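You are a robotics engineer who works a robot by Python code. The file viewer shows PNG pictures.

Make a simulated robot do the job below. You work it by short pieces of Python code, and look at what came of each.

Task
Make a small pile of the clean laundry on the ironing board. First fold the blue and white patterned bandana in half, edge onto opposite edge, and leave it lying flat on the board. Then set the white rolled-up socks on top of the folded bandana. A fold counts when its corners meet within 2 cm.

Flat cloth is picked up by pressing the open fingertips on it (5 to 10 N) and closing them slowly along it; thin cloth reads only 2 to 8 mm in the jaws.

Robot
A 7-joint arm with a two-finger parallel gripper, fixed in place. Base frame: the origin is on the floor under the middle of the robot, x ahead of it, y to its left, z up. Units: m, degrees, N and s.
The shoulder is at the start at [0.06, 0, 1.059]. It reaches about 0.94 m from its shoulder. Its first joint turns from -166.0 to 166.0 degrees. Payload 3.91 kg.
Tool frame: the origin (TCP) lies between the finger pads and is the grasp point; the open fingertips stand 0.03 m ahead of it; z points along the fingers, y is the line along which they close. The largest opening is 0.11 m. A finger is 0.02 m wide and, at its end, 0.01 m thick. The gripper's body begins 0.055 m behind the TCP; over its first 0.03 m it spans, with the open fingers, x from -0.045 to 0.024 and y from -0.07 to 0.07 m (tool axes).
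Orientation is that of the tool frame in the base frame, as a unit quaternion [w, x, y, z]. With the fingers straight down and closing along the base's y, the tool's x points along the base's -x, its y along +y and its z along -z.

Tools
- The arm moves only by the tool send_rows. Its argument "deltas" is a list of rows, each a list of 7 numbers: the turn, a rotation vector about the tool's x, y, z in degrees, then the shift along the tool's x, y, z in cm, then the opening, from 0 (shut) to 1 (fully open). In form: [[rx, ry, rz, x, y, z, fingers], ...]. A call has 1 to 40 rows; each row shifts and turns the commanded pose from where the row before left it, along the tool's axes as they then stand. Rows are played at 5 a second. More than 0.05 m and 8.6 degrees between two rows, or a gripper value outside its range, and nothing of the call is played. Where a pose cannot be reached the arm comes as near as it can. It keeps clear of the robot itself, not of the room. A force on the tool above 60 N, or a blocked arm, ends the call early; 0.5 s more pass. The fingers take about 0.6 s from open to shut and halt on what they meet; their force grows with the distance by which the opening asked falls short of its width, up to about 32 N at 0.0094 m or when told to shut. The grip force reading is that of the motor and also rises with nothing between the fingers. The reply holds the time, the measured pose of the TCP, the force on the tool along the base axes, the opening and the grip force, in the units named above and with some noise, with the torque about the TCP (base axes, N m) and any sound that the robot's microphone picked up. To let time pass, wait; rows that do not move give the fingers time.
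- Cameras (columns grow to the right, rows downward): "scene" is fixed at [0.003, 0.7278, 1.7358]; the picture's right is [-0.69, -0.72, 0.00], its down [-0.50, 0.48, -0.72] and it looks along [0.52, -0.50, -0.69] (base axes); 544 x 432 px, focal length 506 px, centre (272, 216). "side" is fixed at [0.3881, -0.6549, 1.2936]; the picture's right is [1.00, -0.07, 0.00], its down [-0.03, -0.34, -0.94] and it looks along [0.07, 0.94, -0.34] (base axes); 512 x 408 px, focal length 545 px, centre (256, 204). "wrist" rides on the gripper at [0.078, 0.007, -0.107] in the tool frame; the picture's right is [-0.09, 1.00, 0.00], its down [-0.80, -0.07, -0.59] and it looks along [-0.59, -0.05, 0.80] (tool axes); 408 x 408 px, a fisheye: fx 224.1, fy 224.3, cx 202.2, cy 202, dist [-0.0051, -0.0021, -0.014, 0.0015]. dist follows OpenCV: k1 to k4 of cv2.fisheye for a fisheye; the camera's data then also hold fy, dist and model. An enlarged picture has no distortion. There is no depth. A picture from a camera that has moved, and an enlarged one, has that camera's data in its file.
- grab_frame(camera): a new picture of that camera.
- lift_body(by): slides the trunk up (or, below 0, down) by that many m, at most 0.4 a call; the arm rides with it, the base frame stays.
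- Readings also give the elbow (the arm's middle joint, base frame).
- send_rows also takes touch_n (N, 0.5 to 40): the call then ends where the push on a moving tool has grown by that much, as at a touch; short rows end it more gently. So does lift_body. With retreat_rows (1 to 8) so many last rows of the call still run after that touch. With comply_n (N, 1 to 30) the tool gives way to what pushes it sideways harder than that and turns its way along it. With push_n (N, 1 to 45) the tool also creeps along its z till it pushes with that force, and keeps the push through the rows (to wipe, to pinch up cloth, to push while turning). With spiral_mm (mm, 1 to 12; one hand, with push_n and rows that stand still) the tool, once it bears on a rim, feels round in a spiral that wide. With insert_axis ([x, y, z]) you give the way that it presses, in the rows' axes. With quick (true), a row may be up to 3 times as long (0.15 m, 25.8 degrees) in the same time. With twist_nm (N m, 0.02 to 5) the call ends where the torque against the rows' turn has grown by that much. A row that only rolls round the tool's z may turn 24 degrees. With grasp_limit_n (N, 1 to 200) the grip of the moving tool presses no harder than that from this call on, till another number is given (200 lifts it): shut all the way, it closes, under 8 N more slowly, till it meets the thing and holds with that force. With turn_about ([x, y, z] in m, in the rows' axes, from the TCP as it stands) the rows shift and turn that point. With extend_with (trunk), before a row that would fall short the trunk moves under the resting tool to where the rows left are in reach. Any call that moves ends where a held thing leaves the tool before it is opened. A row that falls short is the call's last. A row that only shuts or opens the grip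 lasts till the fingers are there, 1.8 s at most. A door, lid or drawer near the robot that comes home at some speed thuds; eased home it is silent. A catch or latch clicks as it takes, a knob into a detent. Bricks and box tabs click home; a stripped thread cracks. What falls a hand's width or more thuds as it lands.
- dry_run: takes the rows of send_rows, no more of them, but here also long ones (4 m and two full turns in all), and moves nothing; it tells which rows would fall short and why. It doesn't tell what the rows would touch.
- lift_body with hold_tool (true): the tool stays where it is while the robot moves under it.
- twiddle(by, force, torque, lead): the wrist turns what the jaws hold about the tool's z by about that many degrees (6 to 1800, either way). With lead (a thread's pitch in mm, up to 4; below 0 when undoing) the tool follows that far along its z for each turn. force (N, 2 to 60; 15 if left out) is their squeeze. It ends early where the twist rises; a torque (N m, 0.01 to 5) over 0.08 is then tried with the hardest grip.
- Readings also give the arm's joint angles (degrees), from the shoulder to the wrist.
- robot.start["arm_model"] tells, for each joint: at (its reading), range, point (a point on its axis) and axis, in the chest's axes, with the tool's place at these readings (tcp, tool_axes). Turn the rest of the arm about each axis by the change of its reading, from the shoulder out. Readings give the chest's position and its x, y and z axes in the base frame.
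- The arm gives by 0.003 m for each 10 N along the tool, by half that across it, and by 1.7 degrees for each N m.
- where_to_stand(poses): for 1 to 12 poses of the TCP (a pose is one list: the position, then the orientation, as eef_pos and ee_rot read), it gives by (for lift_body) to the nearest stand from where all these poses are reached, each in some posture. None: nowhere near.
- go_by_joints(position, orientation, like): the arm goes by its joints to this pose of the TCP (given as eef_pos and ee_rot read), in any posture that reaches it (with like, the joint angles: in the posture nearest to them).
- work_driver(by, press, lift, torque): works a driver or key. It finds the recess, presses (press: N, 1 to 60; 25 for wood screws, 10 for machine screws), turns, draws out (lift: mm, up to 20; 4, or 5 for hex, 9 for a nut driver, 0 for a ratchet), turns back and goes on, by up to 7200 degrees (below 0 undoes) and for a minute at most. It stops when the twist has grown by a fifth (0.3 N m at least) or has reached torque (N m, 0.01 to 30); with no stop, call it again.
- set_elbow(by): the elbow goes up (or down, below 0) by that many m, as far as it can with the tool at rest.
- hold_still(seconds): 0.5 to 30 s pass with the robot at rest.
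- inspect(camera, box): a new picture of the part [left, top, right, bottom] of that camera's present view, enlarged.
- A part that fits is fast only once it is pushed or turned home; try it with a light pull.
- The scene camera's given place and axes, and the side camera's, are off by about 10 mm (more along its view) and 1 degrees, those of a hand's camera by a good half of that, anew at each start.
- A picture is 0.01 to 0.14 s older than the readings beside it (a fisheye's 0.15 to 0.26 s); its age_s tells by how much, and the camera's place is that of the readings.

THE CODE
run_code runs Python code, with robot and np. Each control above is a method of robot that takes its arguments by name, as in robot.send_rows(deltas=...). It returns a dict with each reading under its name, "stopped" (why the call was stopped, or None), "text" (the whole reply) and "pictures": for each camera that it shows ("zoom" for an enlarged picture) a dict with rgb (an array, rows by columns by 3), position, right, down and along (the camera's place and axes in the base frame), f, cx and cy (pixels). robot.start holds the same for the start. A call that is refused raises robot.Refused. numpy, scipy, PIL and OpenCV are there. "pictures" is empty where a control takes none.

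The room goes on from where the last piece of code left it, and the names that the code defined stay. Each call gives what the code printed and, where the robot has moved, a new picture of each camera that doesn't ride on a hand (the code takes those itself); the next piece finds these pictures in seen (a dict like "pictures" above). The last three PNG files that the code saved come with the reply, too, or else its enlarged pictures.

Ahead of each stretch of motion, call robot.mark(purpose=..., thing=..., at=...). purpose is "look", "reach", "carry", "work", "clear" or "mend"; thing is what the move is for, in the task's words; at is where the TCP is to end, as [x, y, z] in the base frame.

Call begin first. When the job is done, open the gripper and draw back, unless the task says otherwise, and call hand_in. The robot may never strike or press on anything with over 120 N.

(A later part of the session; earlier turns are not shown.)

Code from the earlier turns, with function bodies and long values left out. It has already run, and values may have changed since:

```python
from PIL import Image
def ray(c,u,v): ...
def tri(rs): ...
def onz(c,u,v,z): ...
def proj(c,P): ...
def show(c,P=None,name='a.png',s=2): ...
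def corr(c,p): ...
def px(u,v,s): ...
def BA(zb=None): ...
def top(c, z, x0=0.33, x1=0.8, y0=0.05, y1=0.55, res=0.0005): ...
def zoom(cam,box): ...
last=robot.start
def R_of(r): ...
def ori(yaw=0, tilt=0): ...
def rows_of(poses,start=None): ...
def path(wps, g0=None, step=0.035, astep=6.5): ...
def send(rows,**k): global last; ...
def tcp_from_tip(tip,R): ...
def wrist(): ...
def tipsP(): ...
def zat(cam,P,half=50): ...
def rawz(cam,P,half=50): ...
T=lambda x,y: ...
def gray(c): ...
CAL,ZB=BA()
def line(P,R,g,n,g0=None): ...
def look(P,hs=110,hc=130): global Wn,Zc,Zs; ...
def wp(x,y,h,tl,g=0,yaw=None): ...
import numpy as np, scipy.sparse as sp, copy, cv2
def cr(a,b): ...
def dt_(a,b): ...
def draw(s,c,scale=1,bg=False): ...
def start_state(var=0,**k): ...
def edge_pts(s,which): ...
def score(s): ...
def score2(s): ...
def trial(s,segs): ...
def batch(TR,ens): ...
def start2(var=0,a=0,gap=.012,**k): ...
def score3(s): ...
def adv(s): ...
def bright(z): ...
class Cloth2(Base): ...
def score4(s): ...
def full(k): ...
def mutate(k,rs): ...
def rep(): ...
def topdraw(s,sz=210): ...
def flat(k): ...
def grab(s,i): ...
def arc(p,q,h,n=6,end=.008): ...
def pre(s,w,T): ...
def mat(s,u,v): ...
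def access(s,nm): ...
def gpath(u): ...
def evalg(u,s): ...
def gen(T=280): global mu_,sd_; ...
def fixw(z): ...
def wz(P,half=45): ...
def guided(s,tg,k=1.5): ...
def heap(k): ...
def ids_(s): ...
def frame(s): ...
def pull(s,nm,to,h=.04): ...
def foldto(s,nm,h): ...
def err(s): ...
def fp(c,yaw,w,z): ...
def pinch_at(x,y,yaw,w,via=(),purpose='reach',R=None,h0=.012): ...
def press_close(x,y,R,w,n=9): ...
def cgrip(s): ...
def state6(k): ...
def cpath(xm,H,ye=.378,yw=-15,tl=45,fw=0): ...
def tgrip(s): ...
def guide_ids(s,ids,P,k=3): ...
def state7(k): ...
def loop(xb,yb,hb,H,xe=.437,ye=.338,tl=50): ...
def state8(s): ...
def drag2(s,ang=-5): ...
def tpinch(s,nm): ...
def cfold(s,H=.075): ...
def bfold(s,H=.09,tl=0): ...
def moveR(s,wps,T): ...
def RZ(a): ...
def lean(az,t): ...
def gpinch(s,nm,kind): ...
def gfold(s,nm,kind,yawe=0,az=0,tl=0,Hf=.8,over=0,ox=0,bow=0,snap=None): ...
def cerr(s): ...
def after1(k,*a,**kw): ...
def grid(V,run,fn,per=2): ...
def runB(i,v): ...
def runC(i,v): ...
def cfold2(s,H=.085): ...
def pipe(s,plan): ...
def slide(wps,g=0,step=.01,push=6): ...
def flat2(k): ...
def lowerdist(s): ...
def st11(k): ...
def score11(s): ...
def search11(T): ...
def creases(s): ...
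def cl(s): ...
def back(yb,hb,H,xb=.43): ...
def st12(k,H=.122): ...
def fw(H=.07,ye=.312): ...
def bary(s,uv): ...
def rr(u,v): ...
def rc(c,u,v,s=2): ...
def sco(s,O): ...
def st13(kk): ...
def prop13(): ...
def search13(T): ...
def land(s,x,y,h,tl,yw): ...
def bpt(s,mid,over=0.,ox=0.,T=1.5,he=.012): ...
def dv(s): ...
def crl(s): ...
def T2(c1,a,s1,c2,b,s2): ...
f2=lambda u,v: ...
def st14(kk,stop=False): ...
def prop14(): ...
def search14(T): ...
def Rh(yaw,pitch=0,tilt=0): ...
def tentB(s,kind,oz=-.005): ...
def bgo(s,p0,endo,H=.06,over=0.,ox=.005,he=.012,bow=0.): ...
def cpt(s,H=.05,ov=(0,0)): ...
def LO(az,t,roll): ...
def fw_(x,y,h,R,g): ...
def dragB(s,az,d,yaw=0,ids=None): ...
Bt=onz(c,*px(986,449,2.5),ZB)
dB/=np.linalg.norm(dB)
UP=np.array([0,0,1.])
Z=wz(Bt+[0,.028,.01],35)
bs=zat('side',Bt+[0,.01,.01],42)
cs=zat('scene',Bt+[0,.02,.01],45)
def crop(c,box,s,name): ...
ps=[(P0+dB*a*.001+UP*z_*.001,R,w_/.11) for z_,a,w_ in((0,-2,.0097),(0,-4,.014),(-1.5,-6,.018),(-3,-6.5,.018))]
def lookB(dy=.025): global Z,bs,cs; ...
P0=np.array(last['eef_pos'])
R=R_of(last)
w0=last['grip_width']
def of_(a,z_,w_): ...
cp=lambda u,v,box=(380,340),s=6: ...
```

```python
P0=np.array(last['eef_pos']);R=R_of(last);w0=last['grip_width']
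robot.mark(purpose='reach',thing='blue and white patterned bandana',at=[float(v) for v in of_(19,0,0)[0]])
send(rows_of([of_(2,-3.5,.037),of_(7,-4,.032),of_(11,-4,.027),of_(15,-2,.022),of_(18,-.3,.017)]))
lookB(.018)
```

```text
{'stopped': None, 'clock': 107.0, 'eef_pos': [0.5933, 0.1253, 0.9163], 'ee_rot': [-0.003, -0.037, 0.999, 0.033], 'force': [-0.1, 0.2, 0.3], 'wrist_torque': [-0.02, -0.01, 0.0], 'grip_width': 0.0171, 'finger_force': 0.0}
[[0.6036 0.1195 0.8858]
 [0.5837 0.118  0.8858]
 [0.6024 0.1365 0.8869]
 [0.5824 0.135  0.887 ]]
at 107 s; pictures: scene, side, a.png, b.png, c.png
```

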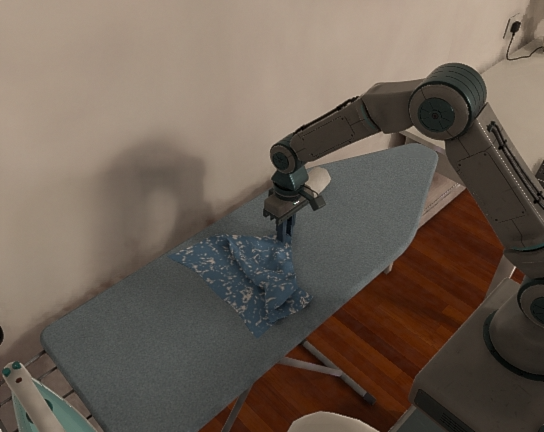

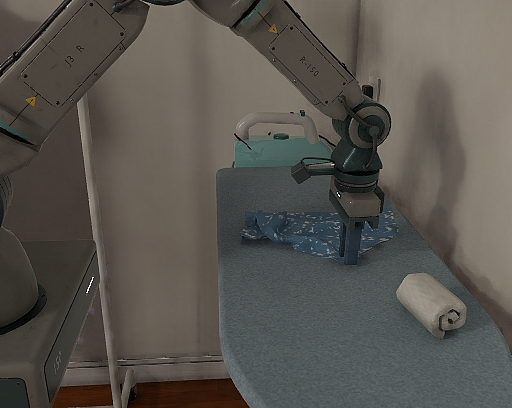

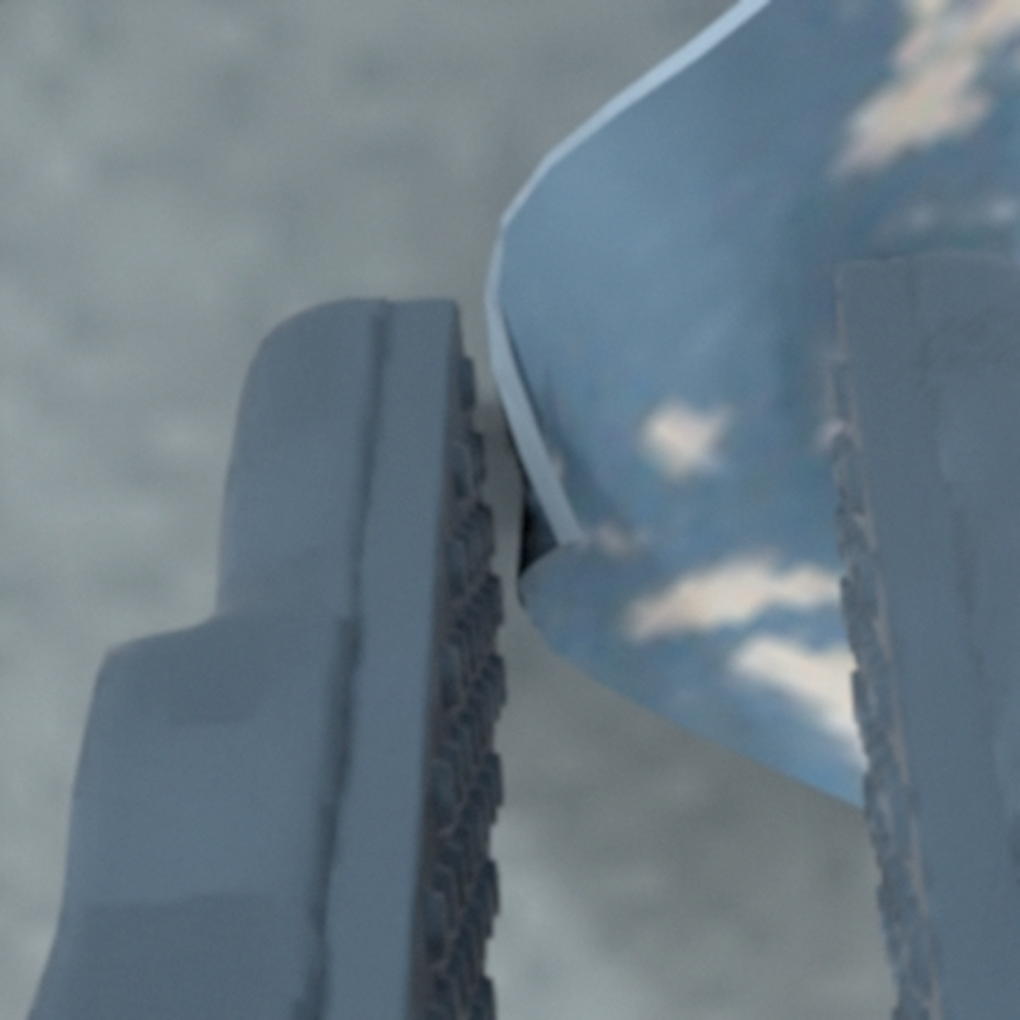

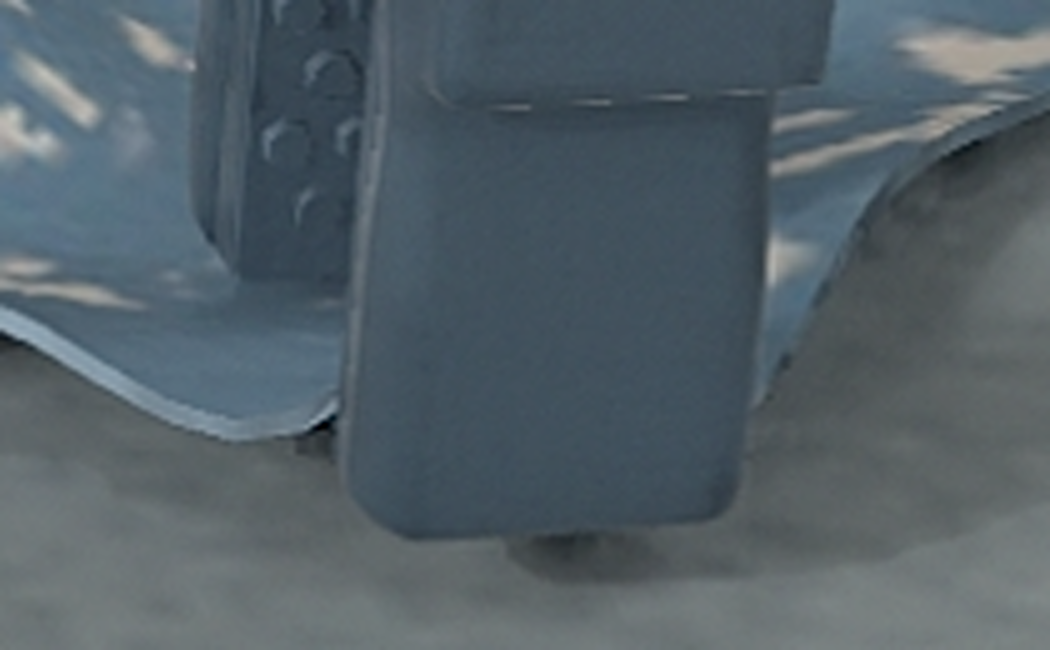

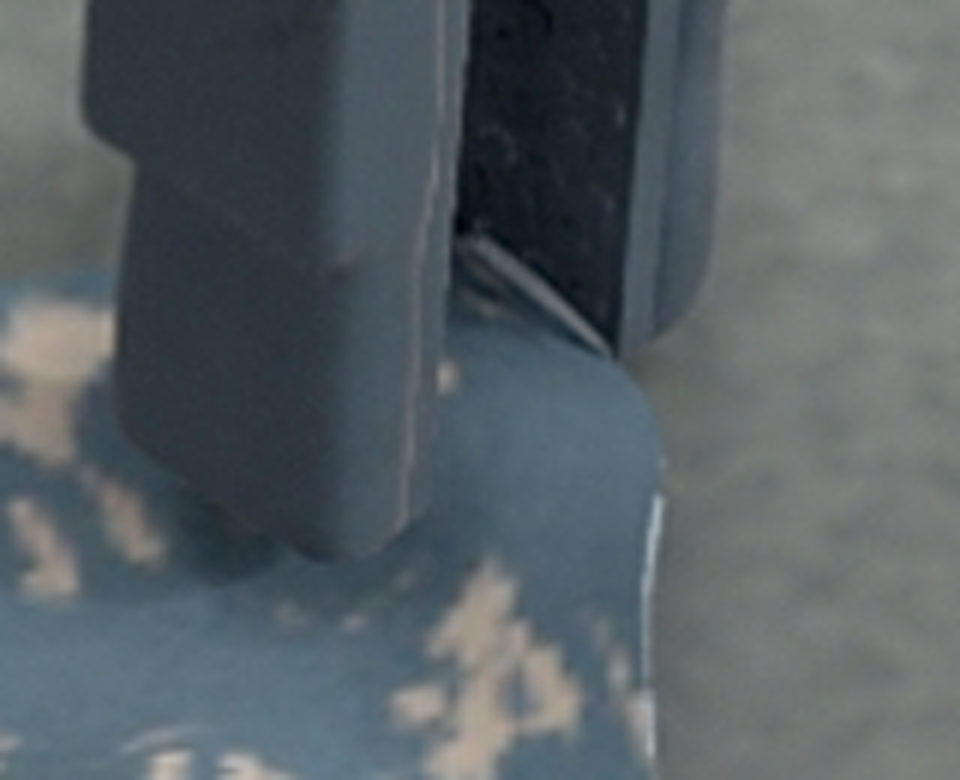

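```python
print('tip',T2(Z,(570,540),2.5,cs,cp(465,240),2),'spot',T2(Z,(682,440),2.5,cs,cp(432,376),2),'padc',T2(Z,(456,301),2.5,cs,cp(620,358),2))
P0=np.array(last['eef_pos']);R=R_of(last);w0=last['grip_width']
send(rows_of([of_(.5,.5,.012),of_(1.5,.5,.006),of_(2.5,.5,0),of_(2.5,.5,0)]))
lookB(.018)
```

```text
tip (array([0.5945, 0.1214, 0.0122]), 0.0006) spot (array([0.592 , 0.1273, 0.0062]), 0.0) padc (array([0.585 , 0.1166, 0.005 ]), 0.0005)
{'stopped': None, 'clock': 108.1, 'eef_pos': [0.5946, 0.1191, 0.916], 'ee_rot': [-0.003, -0.035, 0.999, 0.033], 'force': [-0.5, 0.3, 0.7], 'wrist_torque': [0.02, -0.02, 0.03], 'grip_width': 0.0013, 'finger_force': 31.9}
[[0.6044 0.1211 0.886 ]
 [0.5844 0.1197 0.8861]
 [0.6043 0.1224 0.8861]
 [0.5843 0.121  0.8861]]
at 108 s; pictures: scene, side, a.png, b.png, c.png
```

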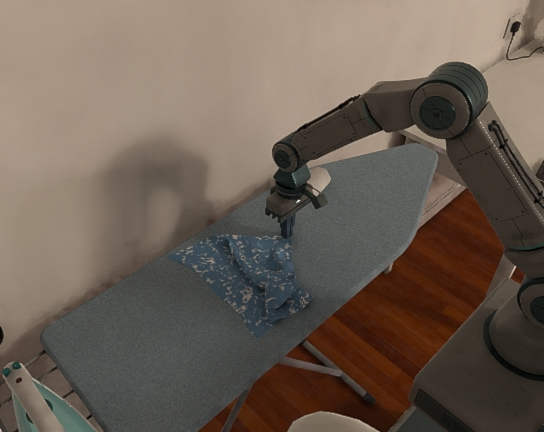

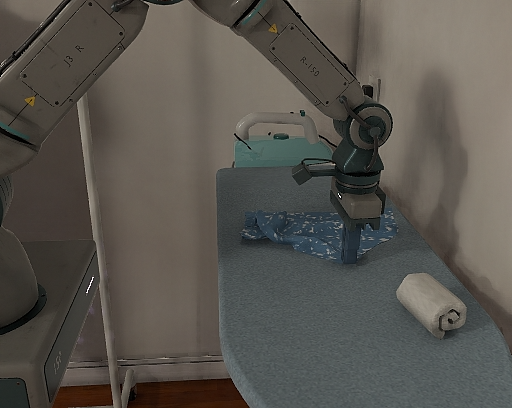

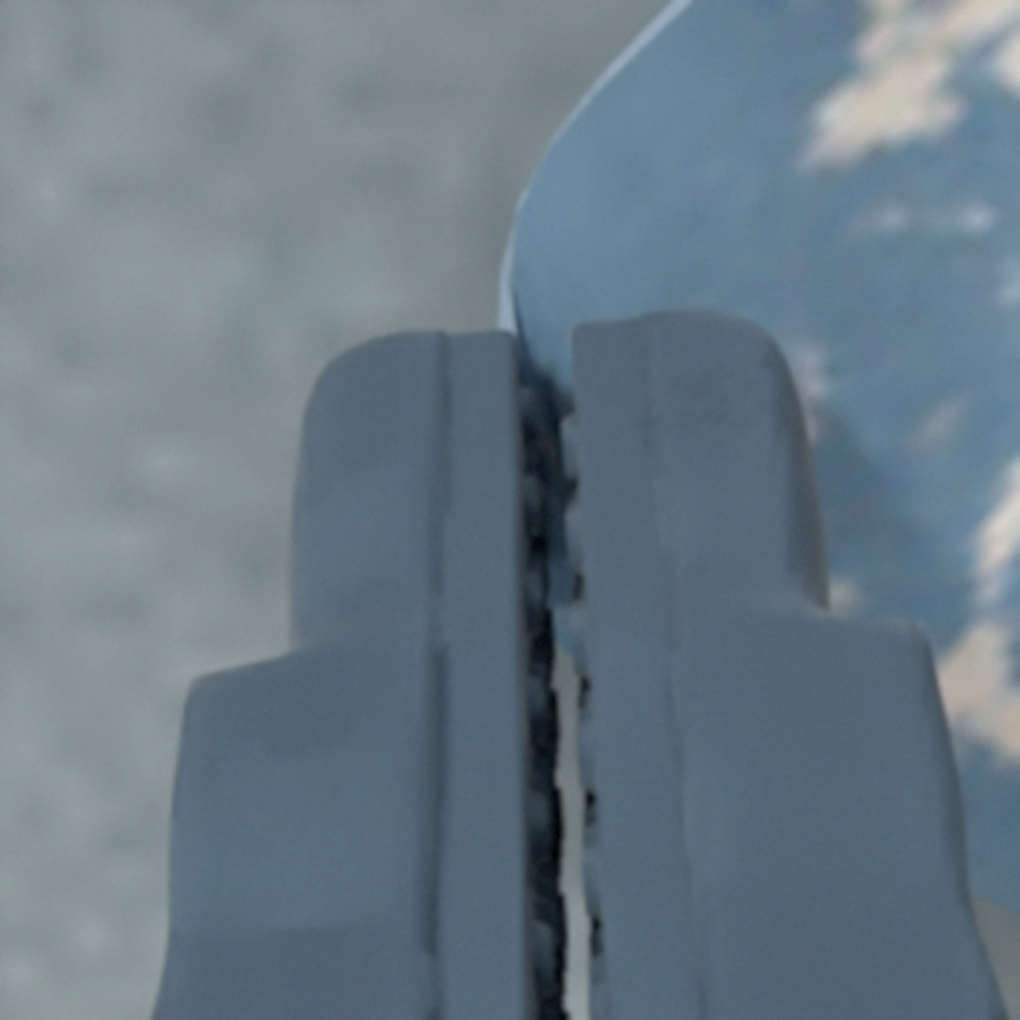

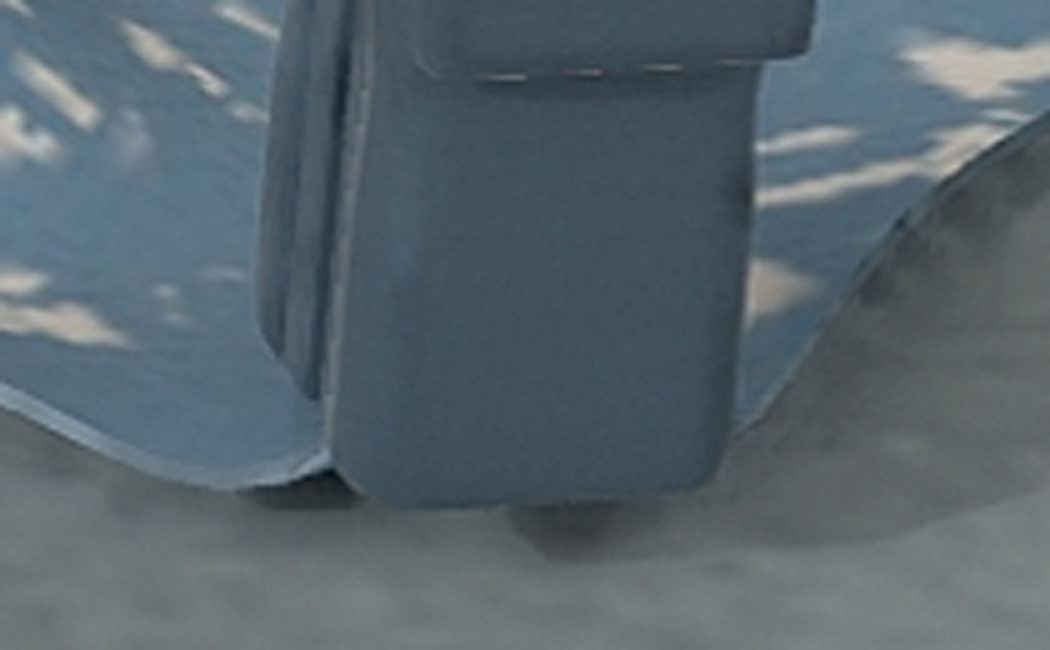

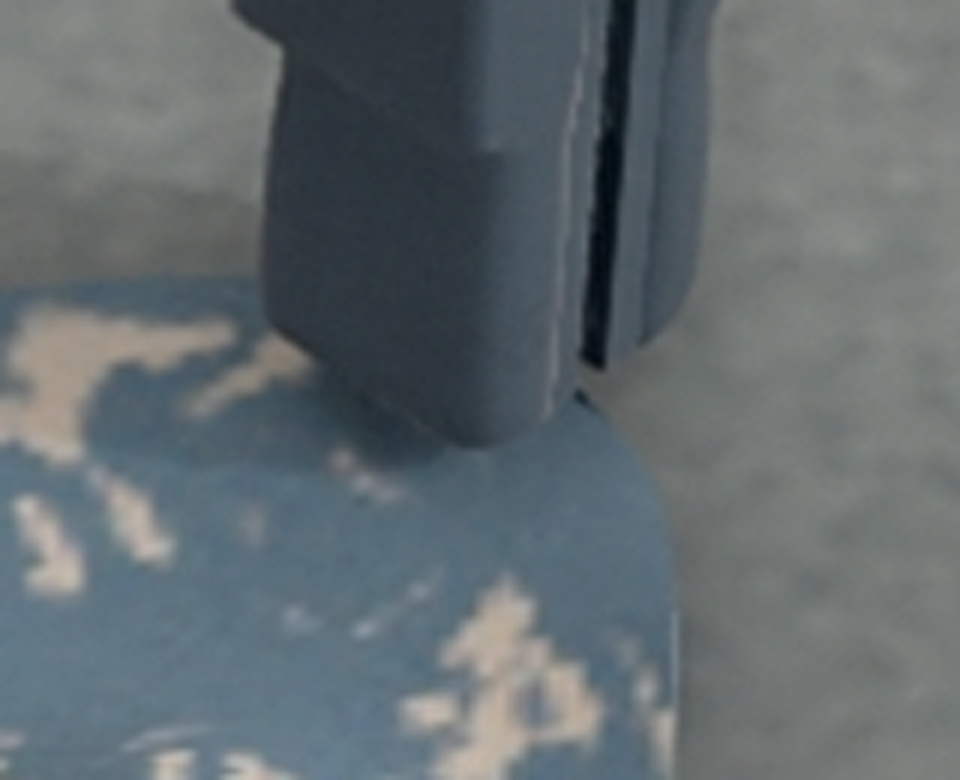

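```python
cA=zat('scene',[0.70,0.30,0.885],60);print('A pred px',proj(cA,np.array([.7416,.3625,ZB]))*2)
RE=lean(70,26)*ori(-25)
ws=[fw_(.608,.148,.055,lean(70,5)*ori(-3),0),fw_(.655,.215,.098,lean(70,15)*ori(-14),0),fw_(.703,.288,.056,lean(70,23)*ori(-22),0)]
print(robot.dry_run(deltas=rows_of(ws+[fw_(.738,.358,.008,RE,0),fw_(.75,.38,.005,RE,.15)]))['text'])
print('body x',max((fw_(.75,.38,.005,RE,0)[0]+RE.apply([a,b,c]))[0] for a in(-.045,.024) for b in(-.07,.07) for c in(-.055,-.085)))
r=rows_of(path(ws,g0=0,step=.018,astep=6));t=robot.dry_run(deltas=r)['text'];print(len(r),t);assert 'every row' in t
robot.mark(purpose='work',thing='blue and white patterned bandana',at=[float(v) for v in fw_(.737,.357,.008,RE,0)[0]])
send(r)
look([0.59,0.27,0.90],110,105);show(bright(Zs),None,'b.png');show(bright(Zc),None,'c.png')
```

```text
A pred px [[253.6551 486.5532]]
every row is in reach
body x 0.780509189838778
16 every row is in reach
{'stopped': None, 'clock': 111.8, 'eef_pos': [0.6915, 0.2921, 0.9641], 'ee_rot': [0.197, 0.187, 0.962, -0.032], 'force': [-0.6, 0.9, 0.5], 'wrist_torque': [0.02, 0.01, 0.05], 'grip_width': 0.0013, 'finger_force': 31.6}
at 112 s; pictures: scene, side, a.png, b.png, c.png
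```

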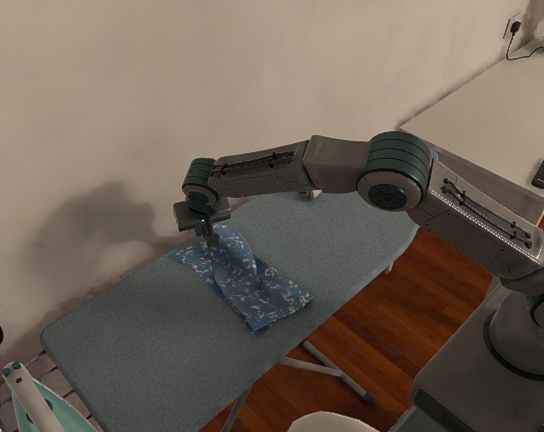

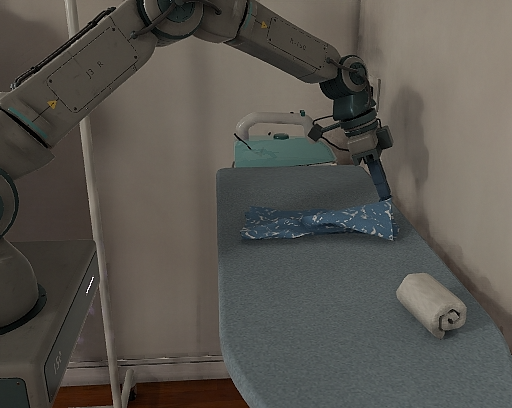

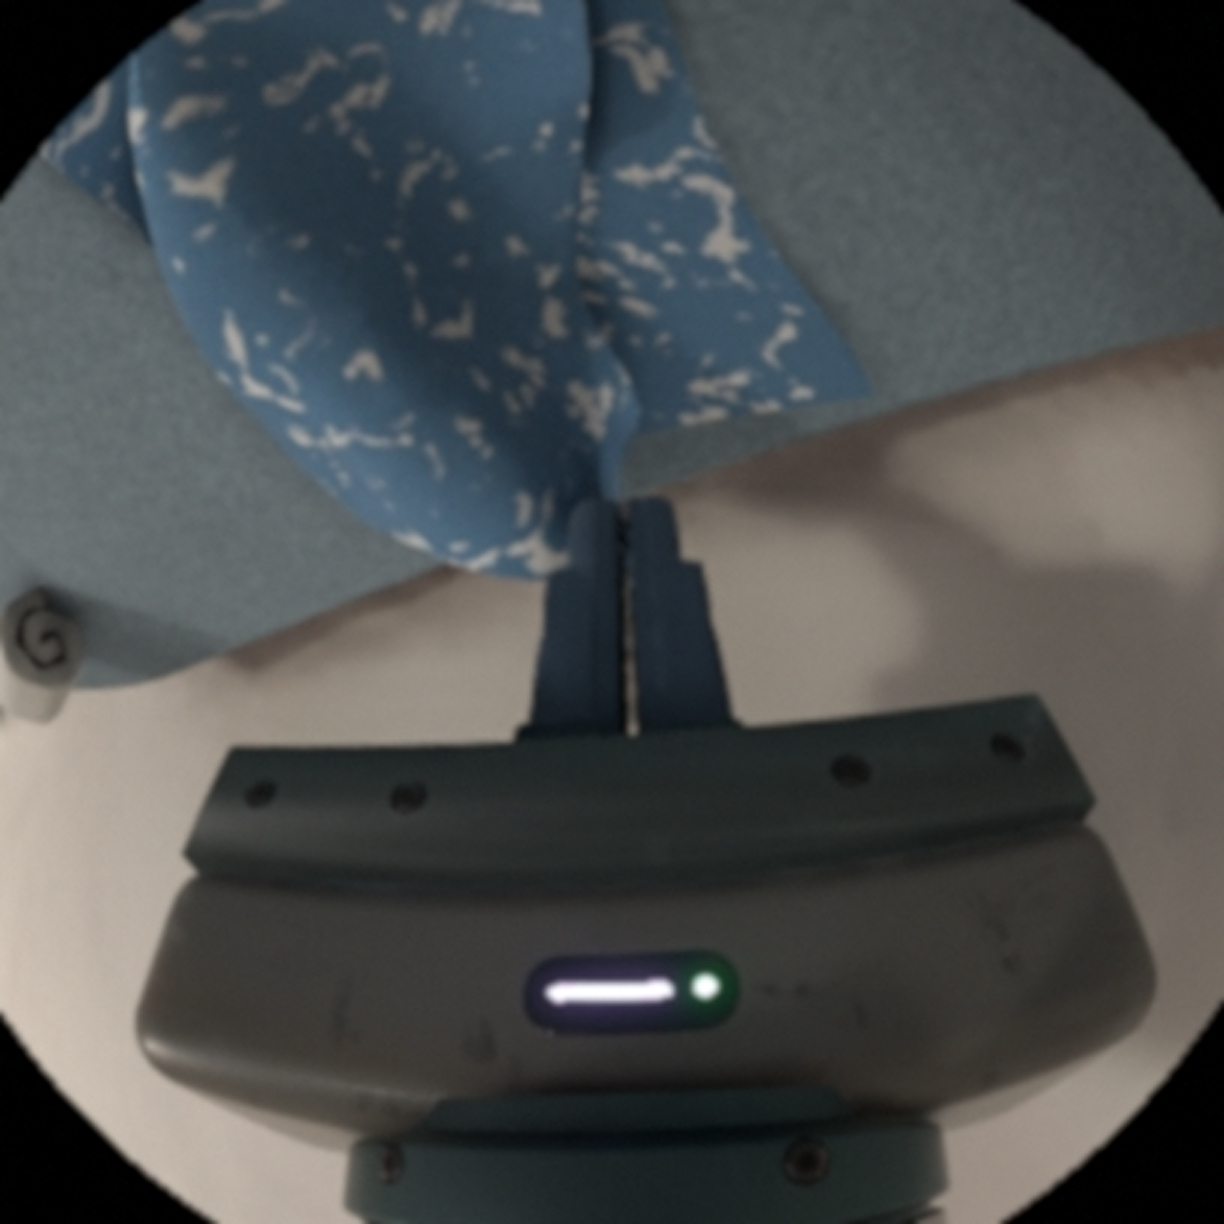

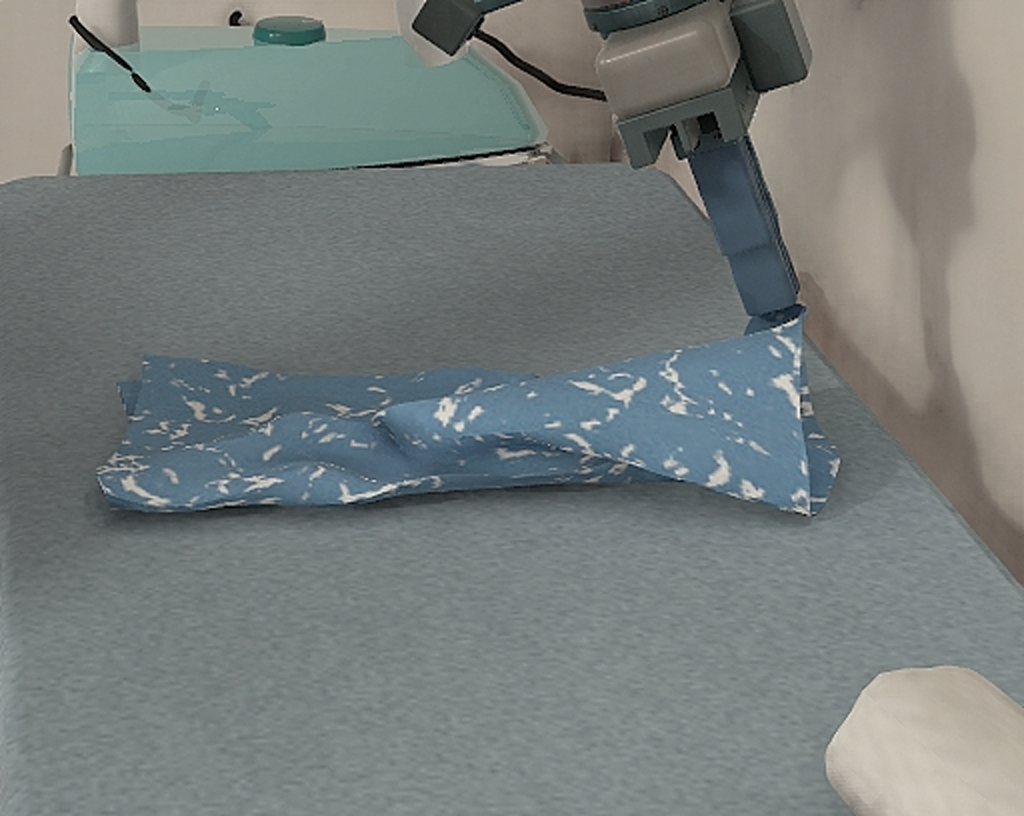

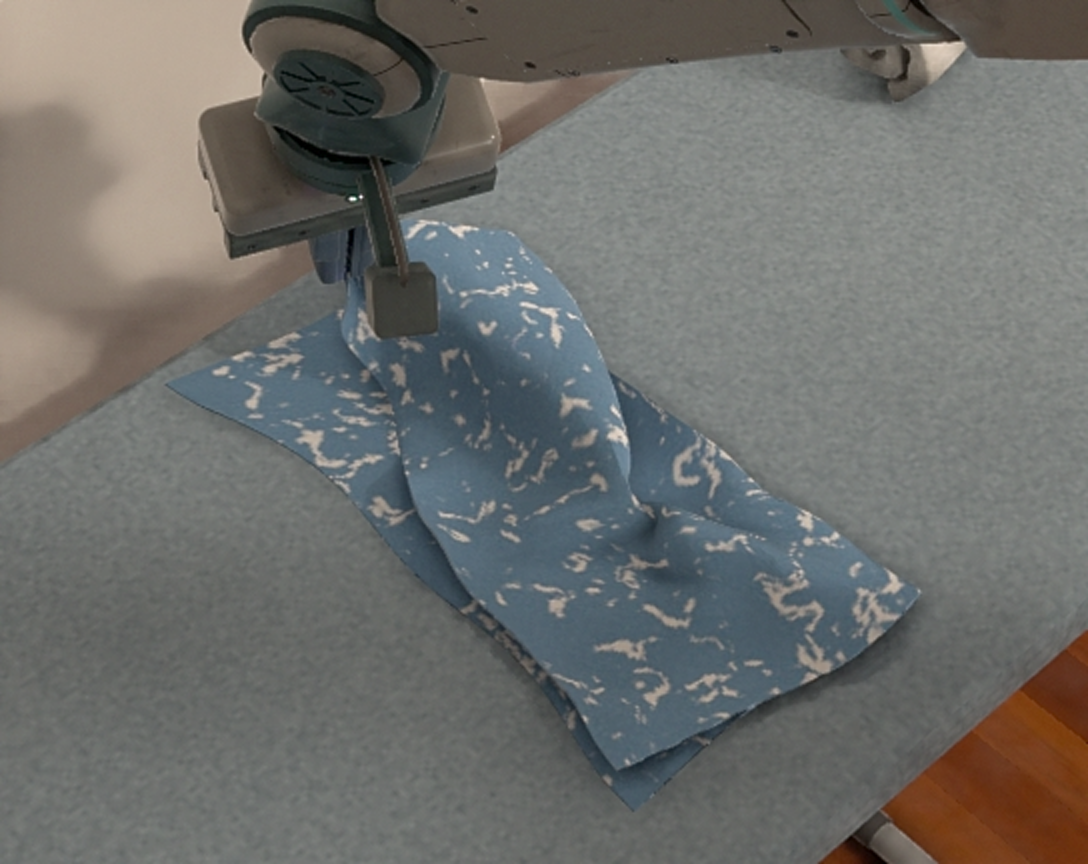

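```python
Zs16,Zc16,Wn16=Zs,Zc,Wn
print('C',T2(Zs,(143,356),2,Zc,(618,770),2),'D',onz(Zc,*px(634,811,2),ZB),T2(Zs,(117,382),2,Zc,(634,811),2))
print('A',onz(Zc,*px(165,383,2),ZB),onz(Wn,*px(876,398,3),ZB))
b16=zat('side',[0.68,0.23,0.90],48);c16=zat('scene',[0.67,0.24,0.89],50)
show(bright(b16),None,'a.png',2.5);show(bright(c16),None,'b.png',2.5)
print('crease',T2(Zs,(810,515),2,Zc,(520,240),2),onz(Zs,*px(810,515,2),ZB),onz(Zs,*px(840,462,2),ZB))
Image.fromarray(top(Zc,ZB,.38,.78,.10,.43,.0004)).save('c.png')
```

```text
C (array([0.4465, 0.3574, 0.0127]), 0.0) D [0.4352 0.3598 0.8791] (array([ 0.4352,  0.3598, -0.0001]), 0.0)
A [0.7422 0.3623 0.8791] [0.7432 0.3602 0.8791]
crease (array([0.6934, 0.1945, 0.0066]), 0.0023) [0.6955 0.2052 0.8791] [0.7229 0.2533 0.8791]
at 112 s; pictures: a.png, b.png, c.png
```

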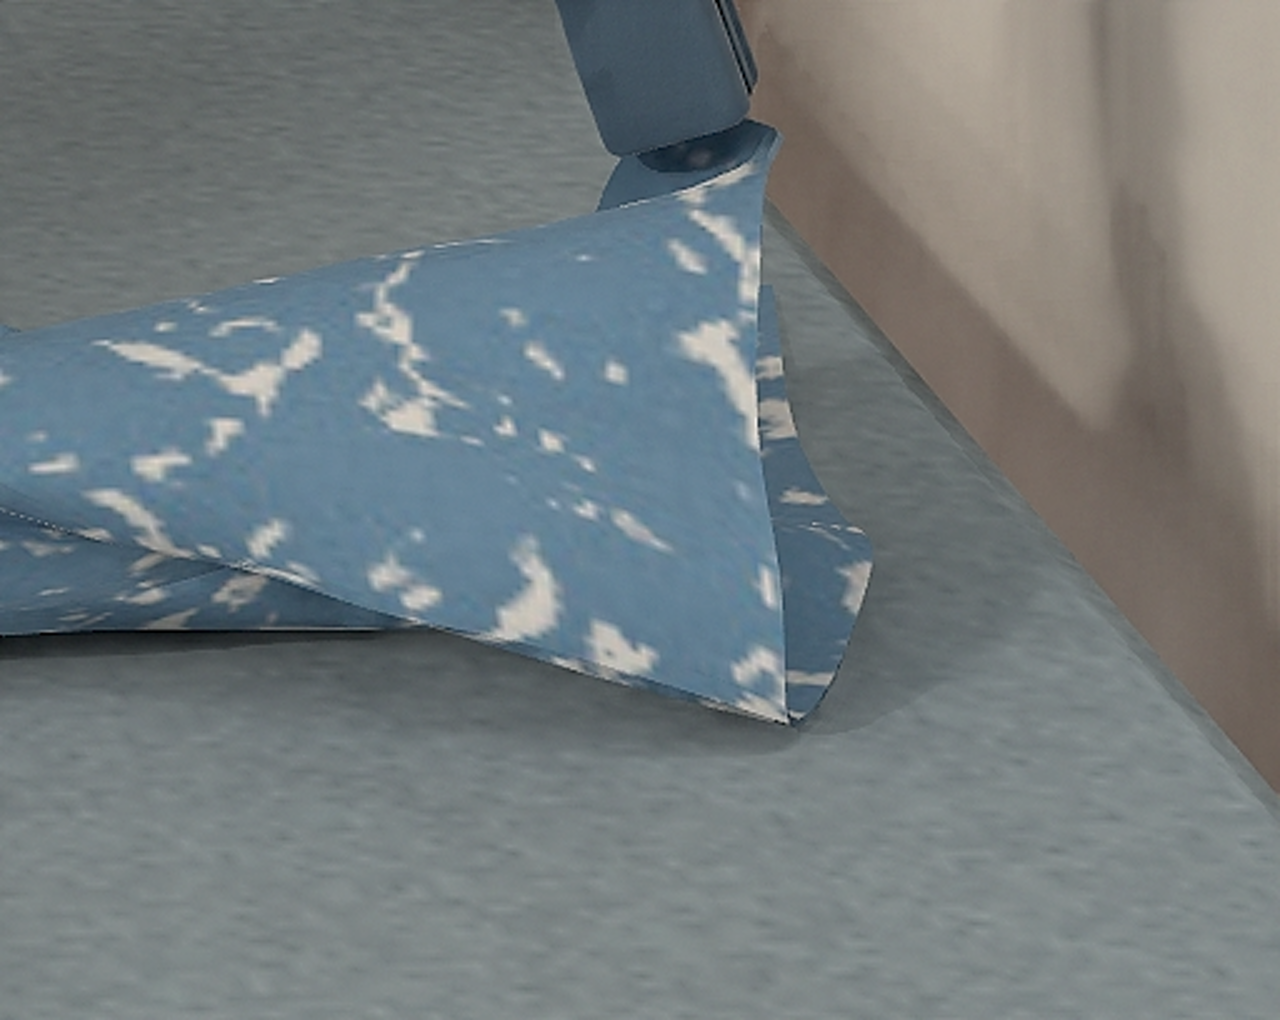

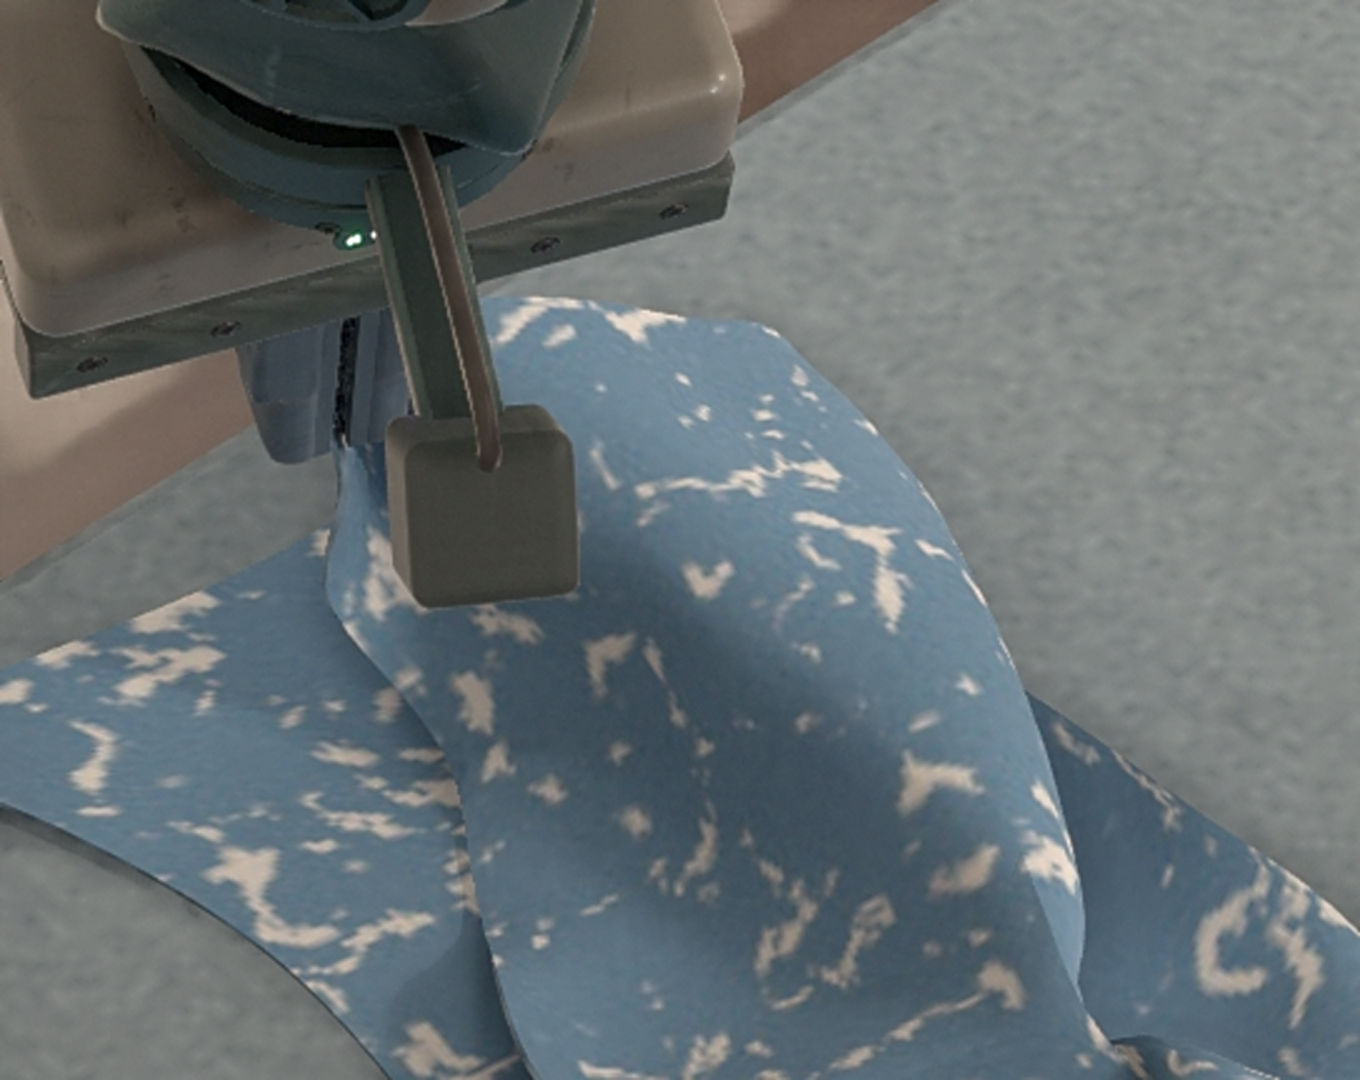

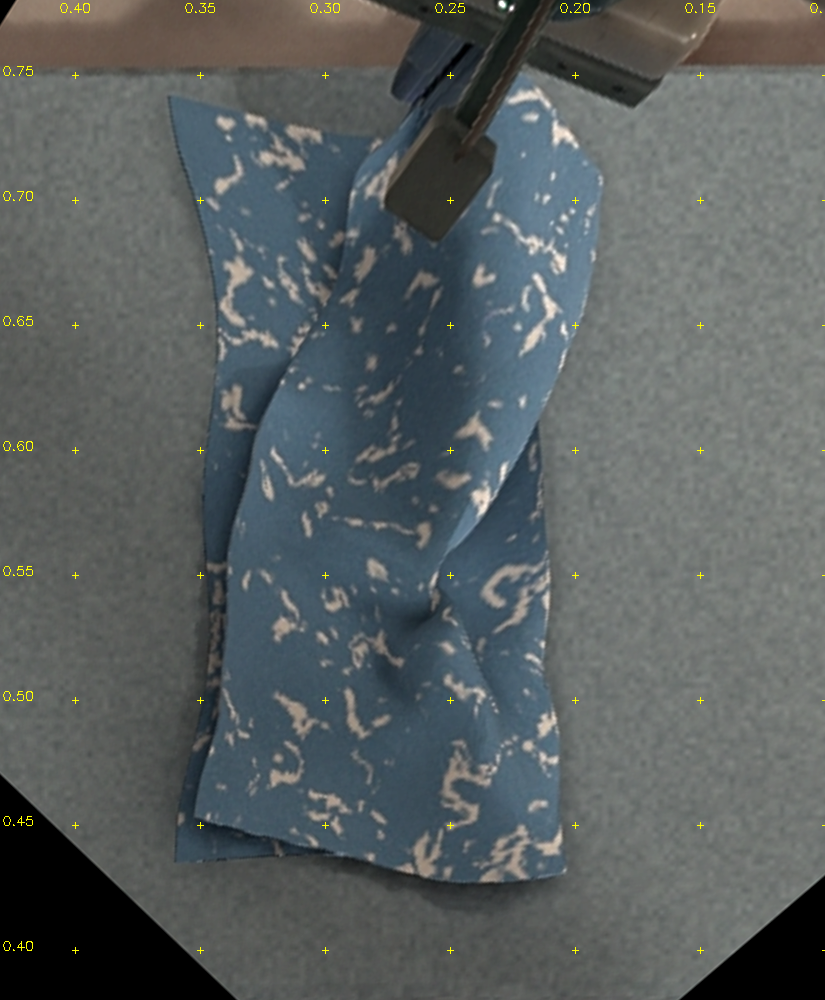

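```python
ws=[fw_(.709,.322,.040,lean(70,25)*ori(-24),0),fw_(.722,.347,.023,RE,0),fw_(.737,.358,.011,RE,0)]
r=rows_of(path(ws,g0=0,step=.014,astep=6));t=robot.dry_run(deltas=r)['text'];print(len(r),t);assert 'every row' in t
send(r)
look([0.59,0.27,0.90],110,105);show(bright(Zs),None,'b.png');show(bright(Zc),None,'c.png')
```

```text
9 every row is in reach
{'stopped': None, 'clock': 113.9, 'eef_pos': [0.7239, 0.363, 0.9191], 'ee_rot': [0.223, 0.209, 0.952, -0.028], 'force': [1.1, -1.0, 1.3], 'wrist_torque': [-0.05, 0.0, 0.01], 'grip_width': 0.0013, 'finger_force': 32.2}
at 114 s; pictures: scene, side, a.png, b.png, c.png
```

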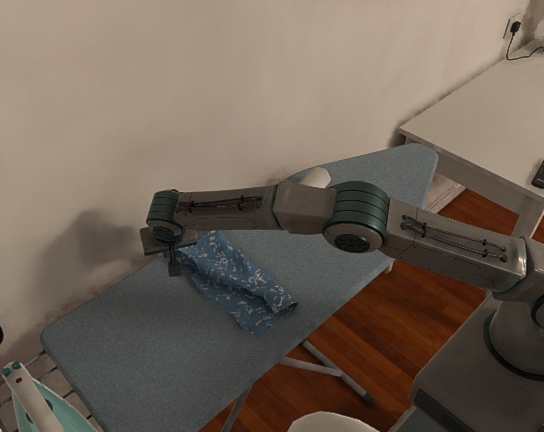

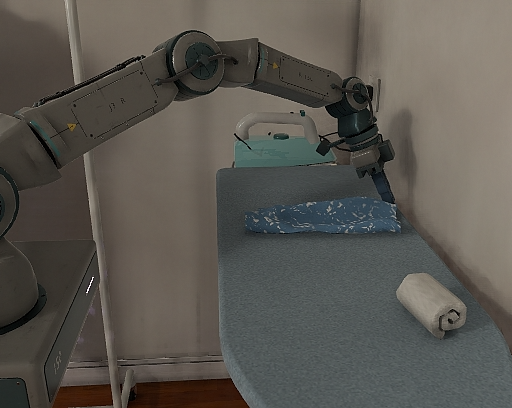

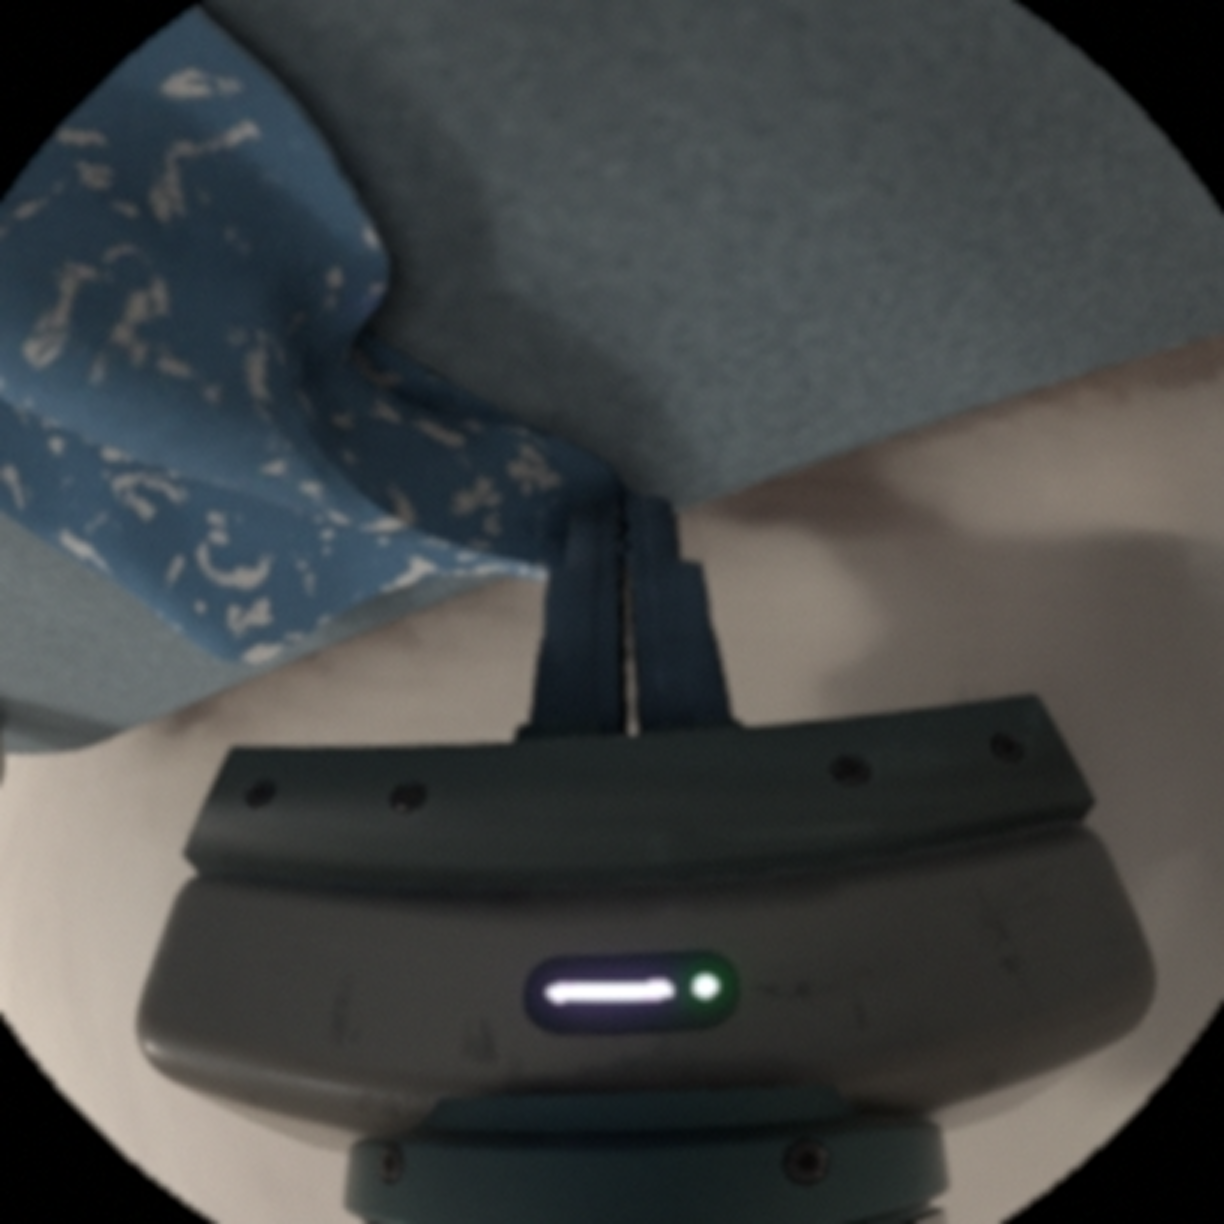

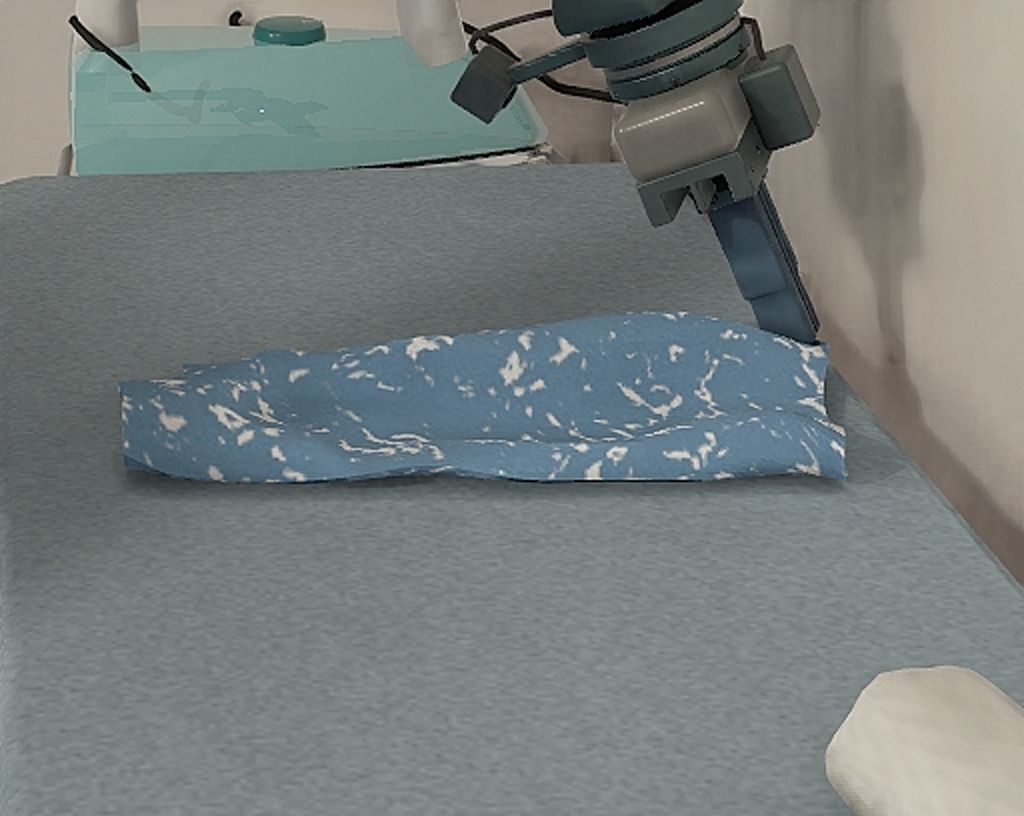

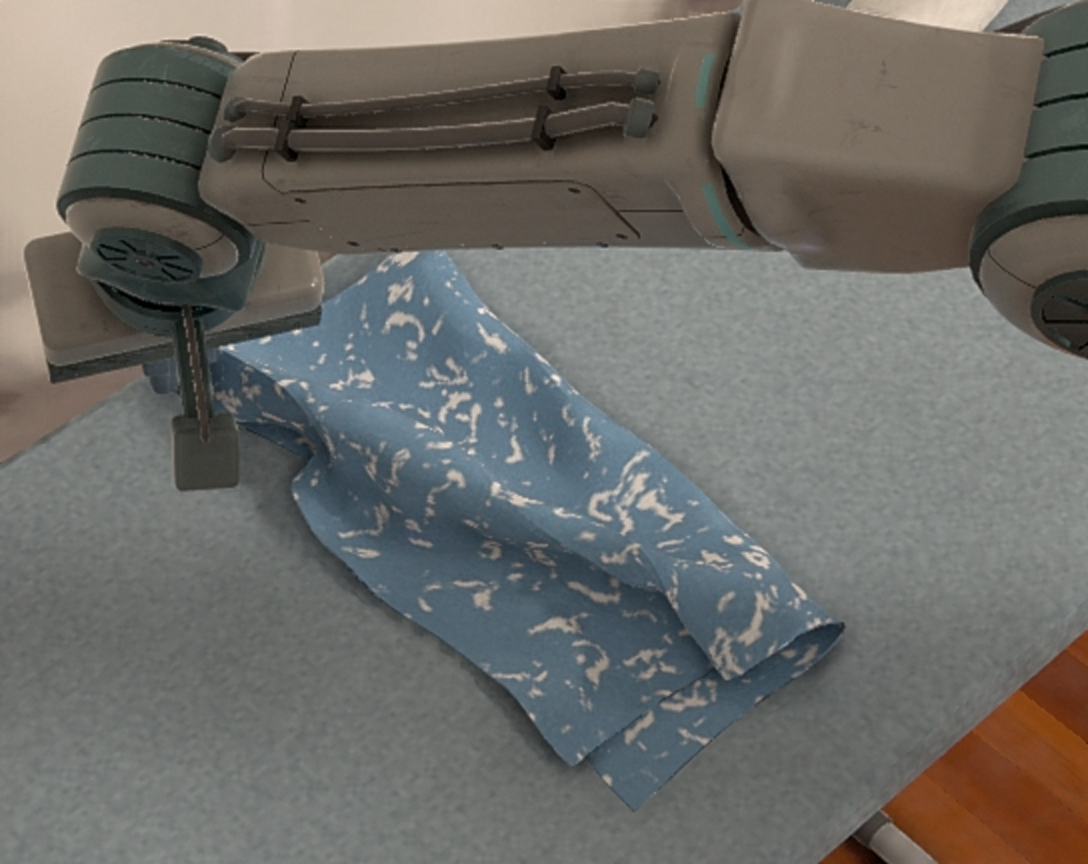

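```python
Zs17,Zc17,Wn17=Zs,Zc,Wn
print('C',T2(Zs,(183,366),2,Zc,(572,767),2),'D',onz(Zc,*px(635,811,2),ZB))
print('apex',T2(Zs,(120,395),2,Zc,(844,623),2))
b17=zat('side',[0.48,0.27,0.89],48);c17=zat('scene',[0.48,0.29,0.89],48)
show(bright(b17),None,'a.png',2.5);show(bright(c17),None,'b.png',2.5)
Image.fromarray(top(Zc,ZB,.38,.78,.15,.45,.0004)).save('c.png')
```

```text
C (array([0.4644, 0.3656, 0.0041]), 0.0002) D [0.4349 0.3596 0.8791]
apex (array([0.4281, 0.2575, 0.035 ]), 0.0036)
at 114 s; pictures: a.png, b.png, c.png
```

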